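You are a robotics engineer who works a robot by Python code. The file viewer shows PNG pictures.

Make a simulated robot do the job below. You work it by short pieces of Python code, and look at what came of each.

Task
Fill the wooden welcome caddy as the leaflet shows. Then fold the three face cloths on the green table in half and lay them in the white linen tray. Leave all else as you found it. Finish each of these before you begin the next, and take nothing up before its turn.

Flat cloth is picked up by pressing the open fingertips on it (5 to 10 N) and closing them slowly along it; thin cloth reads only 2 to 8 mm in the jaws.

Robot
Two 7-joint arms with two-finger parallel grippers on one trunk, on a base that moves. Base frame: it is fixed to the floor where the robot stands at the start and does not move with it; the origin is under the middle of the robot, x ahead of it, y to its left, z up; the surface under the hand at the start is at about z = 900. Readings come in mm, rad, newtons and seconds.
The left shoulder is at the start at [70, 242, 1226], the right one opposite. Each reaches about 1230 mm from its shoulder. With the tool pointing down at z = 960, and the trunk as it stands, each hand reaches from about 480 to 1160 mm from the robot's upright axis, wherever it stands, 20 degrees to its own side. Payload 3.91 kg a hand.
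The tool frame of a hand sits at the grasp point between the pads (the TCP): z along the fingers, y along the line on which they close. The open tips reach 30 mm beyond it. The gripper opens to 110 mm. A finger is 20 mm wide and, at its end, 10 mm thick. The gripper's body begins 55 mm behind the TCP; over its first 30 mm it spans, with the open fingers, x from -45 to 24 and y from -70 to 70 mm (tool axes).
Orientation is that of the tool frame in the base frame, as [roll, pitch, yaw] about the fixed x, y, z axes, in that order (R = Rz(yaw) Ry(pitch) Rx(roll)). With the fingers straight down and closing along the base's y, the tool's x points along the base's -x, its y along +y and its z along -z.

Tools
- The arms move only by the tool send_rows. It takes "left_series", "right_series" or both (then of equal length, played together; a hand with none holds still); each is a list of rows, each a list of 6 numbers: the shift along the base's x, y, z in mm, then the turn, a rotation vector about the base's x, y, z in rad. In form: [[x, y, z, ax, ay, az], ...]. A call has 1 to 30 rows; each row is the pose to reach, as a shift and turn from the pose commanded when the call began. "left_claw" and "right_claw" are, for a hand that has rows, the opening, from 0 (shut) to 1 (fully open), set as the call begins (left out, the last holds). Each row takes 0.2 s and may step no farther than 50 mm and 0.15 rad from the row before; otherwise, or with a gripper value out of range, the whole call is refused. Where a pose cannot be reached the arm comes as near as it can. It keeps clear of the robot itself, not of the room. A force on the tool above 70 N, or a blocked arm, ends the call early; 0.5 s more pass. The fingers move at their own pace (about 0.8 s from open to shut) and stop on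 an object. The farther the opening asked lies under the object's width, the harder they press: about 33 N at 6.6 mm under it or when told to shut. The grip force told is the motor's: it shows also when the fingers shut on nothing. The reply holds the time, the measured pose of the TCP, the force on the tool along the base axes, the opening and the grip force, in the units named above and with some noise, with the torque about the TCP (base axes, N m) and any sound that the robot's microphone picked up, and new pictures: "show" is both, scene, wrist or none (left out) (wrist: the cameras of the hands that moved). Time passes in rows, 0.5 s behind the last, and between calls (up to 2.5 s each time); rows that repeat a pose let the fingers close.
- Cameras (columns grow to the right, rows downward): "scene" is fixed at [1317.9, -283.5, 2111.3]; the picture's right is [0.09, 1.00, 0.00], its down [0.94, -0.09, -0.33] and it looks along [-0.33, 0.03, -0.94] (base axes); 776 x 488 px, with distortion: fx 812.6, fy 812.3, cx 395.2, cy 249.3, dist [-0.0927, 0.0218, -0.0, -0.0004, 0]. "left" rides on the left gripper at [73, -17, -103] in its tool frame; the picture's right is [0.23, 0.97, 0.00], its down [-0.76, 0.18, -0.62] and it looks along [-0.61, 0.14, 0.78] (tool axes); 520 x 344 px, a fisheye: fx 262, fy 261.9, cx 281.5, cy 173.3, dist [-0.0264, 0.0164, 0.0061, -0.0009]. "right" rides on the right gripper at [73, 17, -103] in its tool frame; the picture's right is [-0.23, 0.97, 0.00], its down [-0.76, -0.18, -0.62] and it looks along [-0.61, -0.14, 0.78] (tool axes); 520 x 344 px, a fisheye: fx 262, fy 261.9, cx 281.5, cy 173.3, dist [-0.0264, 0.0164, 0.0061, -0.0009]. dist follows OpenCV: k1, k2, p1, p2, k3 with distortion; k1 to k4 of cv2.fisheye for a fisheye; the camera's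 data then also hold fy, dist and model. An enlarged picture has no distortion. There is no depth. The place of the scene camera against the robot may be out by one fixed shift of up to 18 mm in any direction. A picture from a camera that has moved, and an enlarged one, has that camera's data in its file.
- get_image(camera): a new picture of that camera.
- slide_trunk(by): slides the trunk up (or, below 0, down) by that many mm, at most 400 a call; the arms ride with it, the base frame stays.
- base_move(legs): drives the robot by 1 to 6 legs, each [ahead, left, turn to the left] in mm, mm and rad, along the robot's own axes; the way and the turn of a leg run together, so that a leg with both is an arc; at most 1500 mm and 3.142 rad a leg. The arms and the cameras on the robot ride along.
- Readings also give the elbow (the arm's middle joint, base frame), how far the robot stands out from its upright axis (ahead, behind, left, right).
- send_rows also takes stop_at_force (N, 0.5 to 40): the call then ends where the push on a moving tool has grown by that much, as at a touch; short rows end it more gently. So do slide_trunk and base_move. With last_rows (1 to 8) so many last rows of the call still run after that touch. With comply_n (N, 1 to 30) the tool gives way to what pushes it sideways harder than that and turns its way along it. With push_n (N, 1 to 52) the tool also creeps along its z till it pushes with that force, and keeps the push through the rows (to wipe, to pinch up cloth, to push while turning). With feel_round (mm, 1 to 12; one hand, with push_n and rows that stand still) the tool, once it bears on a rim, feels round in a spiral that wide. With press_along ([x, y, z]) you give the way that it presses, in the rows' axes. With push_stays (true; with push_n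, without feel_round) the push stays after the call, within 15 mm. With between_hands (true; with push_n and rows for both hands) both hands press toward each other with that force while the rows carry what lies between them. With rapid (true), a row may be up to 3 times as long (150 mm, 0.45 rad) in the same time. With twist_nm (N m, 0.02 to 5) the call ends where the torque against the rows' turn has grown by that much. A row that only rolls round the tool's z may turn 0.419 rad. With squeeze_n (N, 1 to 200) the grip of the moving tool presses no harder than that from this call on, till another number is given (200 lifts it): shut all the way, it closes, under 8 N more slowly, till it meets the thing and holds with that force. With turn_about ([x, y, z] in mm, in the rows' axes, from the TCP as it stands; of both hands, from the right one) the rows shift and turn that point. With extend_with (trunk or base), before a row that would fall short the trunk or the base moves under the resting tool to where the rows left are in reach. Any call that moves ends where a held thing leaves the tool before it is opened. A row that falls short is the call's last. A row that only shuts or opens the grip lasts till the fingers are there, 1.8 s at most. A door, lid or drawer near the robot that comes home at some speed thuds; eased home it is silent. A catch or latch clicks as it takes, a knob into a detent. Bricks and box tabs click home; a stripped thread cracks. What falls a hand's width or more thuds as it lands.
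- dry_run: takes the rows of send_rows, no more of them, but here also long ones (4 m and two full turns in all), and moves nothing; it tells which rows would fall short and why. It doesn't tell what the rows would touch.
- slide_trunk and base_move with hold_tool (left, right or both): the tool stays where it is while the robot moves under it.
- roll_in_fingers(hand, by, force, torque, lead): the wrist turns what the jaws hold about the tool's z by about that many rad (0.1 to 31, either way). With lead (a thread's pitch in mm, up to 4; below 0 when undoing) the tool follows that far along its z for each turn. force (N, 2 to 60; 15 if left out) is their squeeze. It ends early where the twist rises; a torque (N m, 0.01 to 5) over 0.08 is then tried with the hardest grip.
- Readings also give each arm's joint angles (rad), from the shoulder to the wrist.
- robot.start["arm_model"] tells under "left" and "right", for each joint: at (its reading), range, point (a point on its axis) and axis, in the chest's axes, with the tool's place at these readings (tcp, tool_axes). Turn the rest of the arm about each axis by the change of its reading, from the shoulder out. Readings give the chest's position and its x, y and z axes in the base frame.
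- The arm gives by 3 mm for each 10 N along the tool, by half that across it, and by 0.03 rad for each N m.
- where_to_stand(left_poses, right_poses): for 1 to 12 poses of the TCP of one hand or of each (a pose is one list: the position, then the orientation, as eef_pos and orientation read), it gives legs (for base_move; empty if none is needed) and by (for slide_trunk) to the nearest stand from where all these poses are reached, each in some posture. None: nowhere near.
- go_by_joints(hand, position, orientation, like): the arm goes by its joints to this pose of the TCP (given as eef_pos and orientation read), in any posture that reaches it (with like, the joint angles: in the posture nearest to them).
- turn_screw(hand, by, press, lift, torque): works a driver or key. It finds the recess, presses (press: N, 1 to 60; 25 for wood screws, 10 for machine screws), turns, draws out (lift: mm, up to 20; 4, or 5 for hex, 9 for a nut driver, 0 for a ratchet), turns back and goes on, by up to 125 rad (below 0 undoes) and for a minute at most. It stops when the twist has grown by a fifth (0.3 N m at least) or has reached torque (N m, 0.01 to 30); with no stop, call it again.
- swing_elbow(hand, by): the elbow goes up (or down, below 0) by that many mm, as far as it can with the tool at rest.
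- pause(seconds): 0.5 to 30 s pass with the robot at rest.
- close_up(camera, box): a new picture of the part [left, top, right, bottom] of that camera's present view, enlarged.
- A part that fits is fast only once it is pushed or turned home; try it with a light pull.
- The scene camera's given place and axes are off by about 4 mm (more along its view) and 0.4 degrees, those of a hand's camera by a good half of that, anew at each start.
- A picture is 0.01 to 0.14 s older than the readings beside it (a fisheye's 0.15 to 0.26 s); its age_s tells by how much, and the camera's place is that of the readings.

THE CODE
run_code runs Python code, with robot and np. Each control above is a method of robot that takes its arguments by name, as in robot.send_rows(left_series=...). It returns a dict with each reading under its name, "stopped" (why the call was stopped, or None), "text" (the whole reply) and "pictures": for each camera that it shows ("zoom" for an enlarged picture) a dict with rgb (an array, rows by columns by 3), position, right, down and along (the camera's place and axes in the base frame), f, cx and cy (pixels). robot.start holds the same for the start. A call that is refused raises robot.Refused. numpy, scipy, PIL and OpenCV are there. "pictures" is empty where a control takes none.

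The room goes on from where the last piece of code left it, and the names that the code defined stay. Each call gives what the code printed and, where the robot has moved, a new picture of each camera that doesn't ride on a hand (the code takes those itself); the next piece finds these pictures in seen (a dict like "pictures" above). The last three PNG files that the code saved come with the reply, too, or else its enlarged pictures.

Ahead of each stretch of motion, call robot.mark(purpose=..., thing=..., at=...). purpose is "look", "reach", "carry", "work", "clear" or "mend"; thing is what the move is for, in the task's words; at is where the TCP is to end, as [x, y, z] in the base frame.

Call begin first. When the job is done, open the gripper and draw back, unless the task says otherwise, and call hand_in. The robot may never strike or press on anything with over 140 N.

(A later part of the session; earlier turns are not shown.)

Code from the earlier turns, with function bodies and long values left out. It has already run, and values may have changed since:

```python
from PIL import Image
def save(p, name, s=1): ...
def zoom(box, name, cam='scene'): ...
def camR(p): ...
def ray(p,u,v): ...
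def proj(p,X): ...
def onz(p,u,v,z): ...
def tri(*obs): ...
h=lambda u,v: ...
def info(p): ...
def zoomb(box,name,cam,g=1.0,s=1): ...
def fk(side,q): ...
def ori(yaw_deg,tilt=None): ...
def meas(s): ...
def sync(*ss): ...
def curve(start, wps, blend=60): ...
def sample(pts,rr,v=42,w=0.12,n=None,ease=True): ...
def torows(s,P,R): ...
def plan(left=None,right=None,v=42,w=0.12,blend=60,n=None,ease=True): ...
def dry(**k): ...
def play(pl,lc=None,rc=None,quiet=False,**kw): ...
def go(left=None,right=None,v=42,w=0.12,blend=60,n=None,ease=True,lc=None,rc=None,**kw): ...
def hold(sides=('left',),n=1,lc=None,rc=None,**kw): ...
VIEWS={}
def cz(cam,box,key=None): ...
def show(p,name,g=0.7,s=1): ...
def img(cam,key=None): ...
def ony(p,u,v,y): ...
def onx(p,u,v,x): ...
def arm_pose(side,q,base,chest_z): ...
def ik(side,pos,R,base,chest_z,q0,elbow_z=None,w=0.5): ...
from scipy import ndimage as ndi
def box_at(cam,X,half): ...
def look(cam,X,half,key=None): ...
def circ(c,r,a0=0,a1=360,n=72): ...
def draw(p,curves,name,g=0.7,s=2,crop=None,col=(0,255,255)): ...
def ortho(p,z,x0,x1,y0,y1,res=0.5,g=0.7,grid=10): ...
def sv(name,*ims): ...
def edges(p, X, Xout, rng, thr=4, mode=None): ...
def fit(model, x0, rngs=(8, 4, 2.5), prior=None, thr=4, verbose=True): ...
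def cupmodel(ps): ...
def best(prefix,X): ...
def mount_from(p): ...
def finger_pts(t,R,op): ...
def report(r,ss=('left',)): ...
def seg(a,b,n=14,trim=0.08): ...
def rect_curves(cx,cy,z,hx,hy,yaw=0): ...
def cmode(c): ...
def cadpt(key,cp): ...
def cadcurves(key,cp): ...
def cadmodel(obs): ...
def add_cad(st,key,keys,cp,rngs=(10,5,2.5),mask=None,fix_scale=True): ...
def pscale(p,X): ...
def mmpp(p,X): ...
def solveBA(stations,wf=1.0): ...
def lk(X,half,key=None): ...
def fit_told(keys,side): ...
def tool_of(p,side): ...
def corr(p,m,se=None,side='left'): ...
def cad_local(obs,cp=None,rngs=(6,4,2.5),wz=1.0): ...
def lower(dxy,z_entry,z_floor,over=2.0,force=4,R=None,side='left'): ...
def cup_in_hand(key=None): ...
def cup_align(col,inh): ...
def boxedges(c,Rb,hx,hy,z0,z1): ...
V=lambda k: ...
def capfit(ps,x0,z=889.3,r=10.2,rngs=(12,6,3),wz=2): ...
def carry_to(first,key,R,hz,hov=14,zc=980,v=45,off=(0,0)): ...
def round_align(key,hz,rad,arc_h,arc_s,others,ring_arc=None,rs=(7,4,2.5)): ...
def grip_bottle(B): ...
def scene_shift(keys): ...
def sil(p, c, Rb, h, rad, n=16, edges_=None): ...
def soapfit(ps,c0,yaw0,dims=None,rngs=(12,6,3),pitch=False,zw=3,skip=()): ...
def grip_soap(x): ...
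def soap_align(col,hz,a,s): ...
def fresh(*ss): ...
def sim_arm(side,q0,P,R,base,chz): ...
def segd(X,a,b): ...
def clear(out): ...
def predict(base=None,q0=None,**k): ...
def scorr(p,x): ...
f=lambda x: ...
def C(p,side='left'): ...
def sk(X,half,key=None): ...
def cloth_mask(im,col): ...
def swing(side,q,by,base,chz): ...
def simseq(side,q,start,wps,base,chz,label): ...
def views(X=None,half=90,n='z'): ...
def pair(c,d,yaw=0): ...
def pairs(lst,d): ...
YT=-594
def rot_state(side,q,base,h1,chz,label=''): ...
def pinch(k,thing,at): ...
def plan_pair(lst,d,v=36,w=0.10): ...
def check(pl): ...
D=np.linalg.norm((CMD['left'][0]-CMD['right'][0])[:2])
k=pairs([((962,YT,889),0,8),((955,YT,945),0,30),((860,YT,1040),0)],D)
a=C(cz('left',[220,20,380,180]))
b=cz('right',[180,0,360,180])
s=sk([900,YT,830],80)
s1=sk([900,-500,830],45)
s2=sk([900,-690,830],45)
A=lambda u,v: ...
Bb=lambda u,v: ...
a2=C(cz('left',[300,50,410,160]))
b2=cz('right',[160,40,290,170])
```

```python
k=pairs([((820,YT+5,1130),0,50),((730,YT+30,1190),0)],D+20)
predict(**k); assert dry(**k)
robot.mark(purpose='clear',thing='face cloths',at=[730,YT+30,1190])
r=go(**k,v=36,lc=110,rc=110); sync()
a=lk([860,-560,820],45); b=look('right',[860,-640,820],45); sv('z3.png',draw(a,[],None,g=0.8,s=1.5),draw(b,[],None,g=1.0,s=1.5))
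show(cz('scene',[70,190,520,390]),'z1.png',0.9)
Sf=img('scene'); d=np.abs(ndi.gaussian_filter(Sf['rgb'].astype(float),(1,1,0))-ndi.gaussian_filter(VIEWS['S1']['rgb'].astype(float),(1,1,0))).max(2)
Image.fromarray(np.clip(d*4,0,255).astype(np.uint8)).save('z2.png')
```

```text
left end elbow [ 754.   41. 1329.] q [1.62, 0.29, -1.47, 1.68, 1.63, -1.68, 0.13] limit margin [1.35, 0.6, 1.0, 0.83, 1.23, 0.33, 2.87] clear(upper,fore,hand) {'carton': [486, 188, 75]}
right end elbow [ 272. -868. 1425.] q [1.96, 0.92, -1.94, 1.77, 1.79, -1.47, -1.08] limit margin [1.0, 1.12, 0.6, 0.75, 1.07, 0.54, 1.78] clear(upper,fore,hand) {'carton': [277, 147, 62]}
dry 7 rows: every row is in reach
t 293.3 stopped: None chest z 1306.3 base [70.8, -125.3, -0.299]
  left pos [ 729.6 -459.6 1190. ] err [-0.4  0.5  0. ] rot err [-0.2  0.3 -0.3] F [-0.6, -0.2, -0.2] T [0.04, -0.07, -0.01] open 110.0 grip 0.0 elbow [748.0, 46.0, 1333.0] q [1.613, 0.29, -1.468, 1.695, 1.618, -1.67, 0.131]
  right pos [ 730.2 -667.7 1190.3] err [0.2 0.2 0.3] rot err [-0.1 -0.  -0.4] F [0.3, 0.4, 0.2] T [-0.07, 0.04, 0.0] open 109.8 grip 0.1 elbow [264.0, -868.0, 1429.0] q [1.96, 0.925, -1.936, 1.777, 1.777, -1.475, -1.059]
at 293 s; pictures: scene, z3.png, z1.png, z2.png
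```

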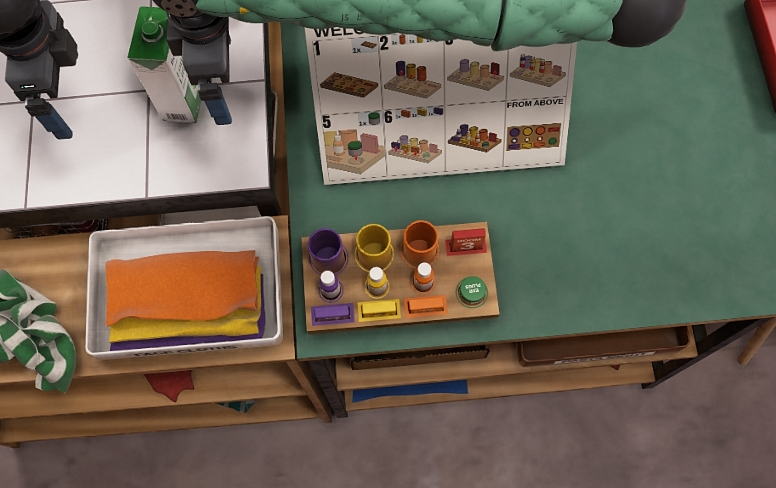

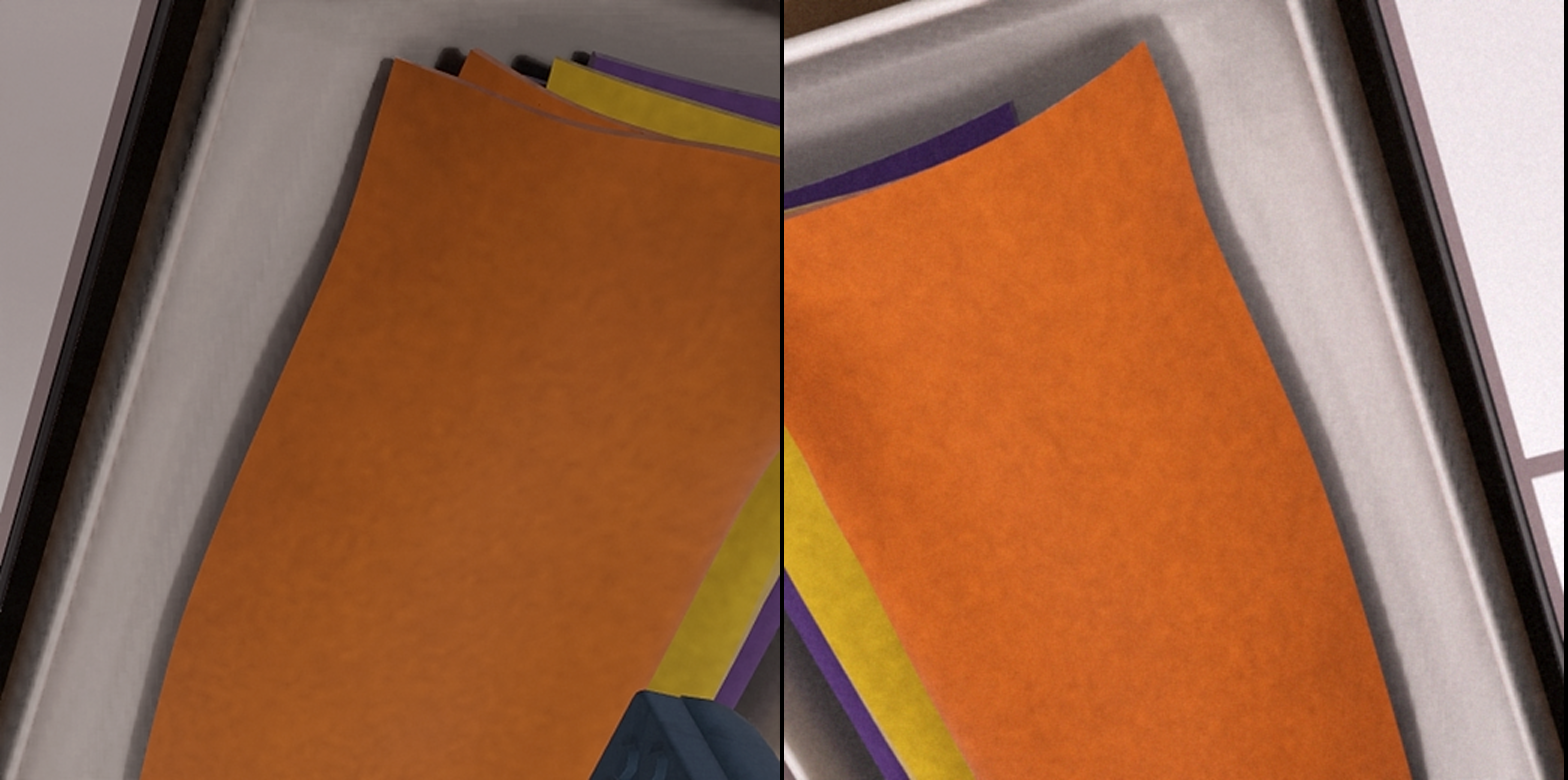

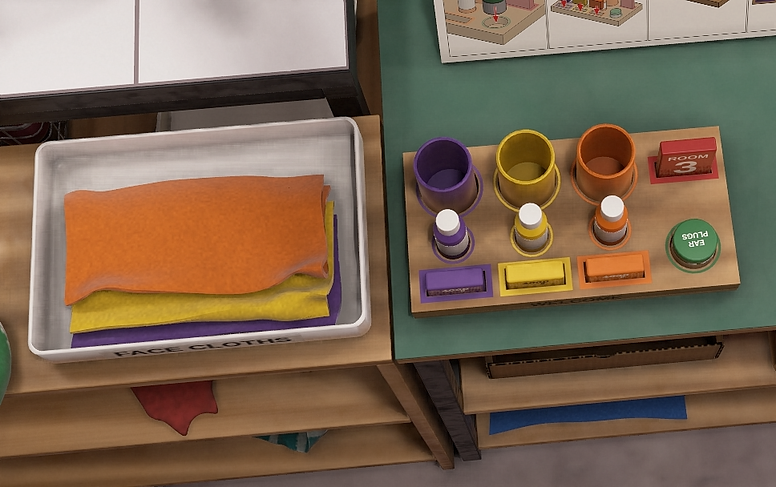

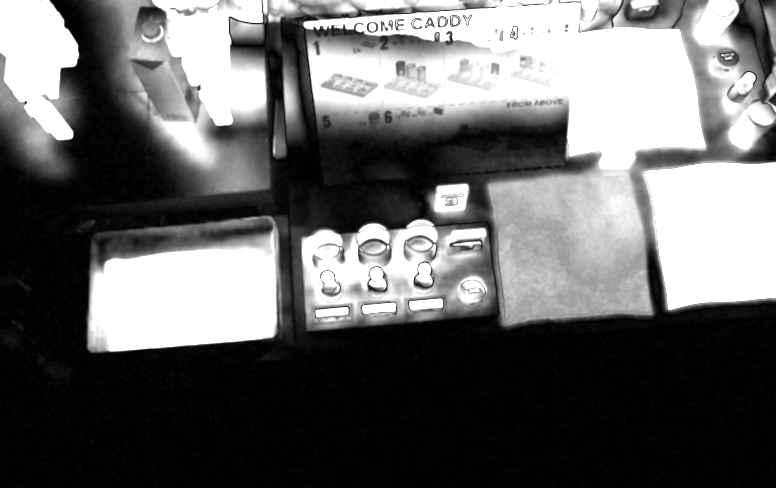

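Request:
hand_in()

```text
Handed in.
```

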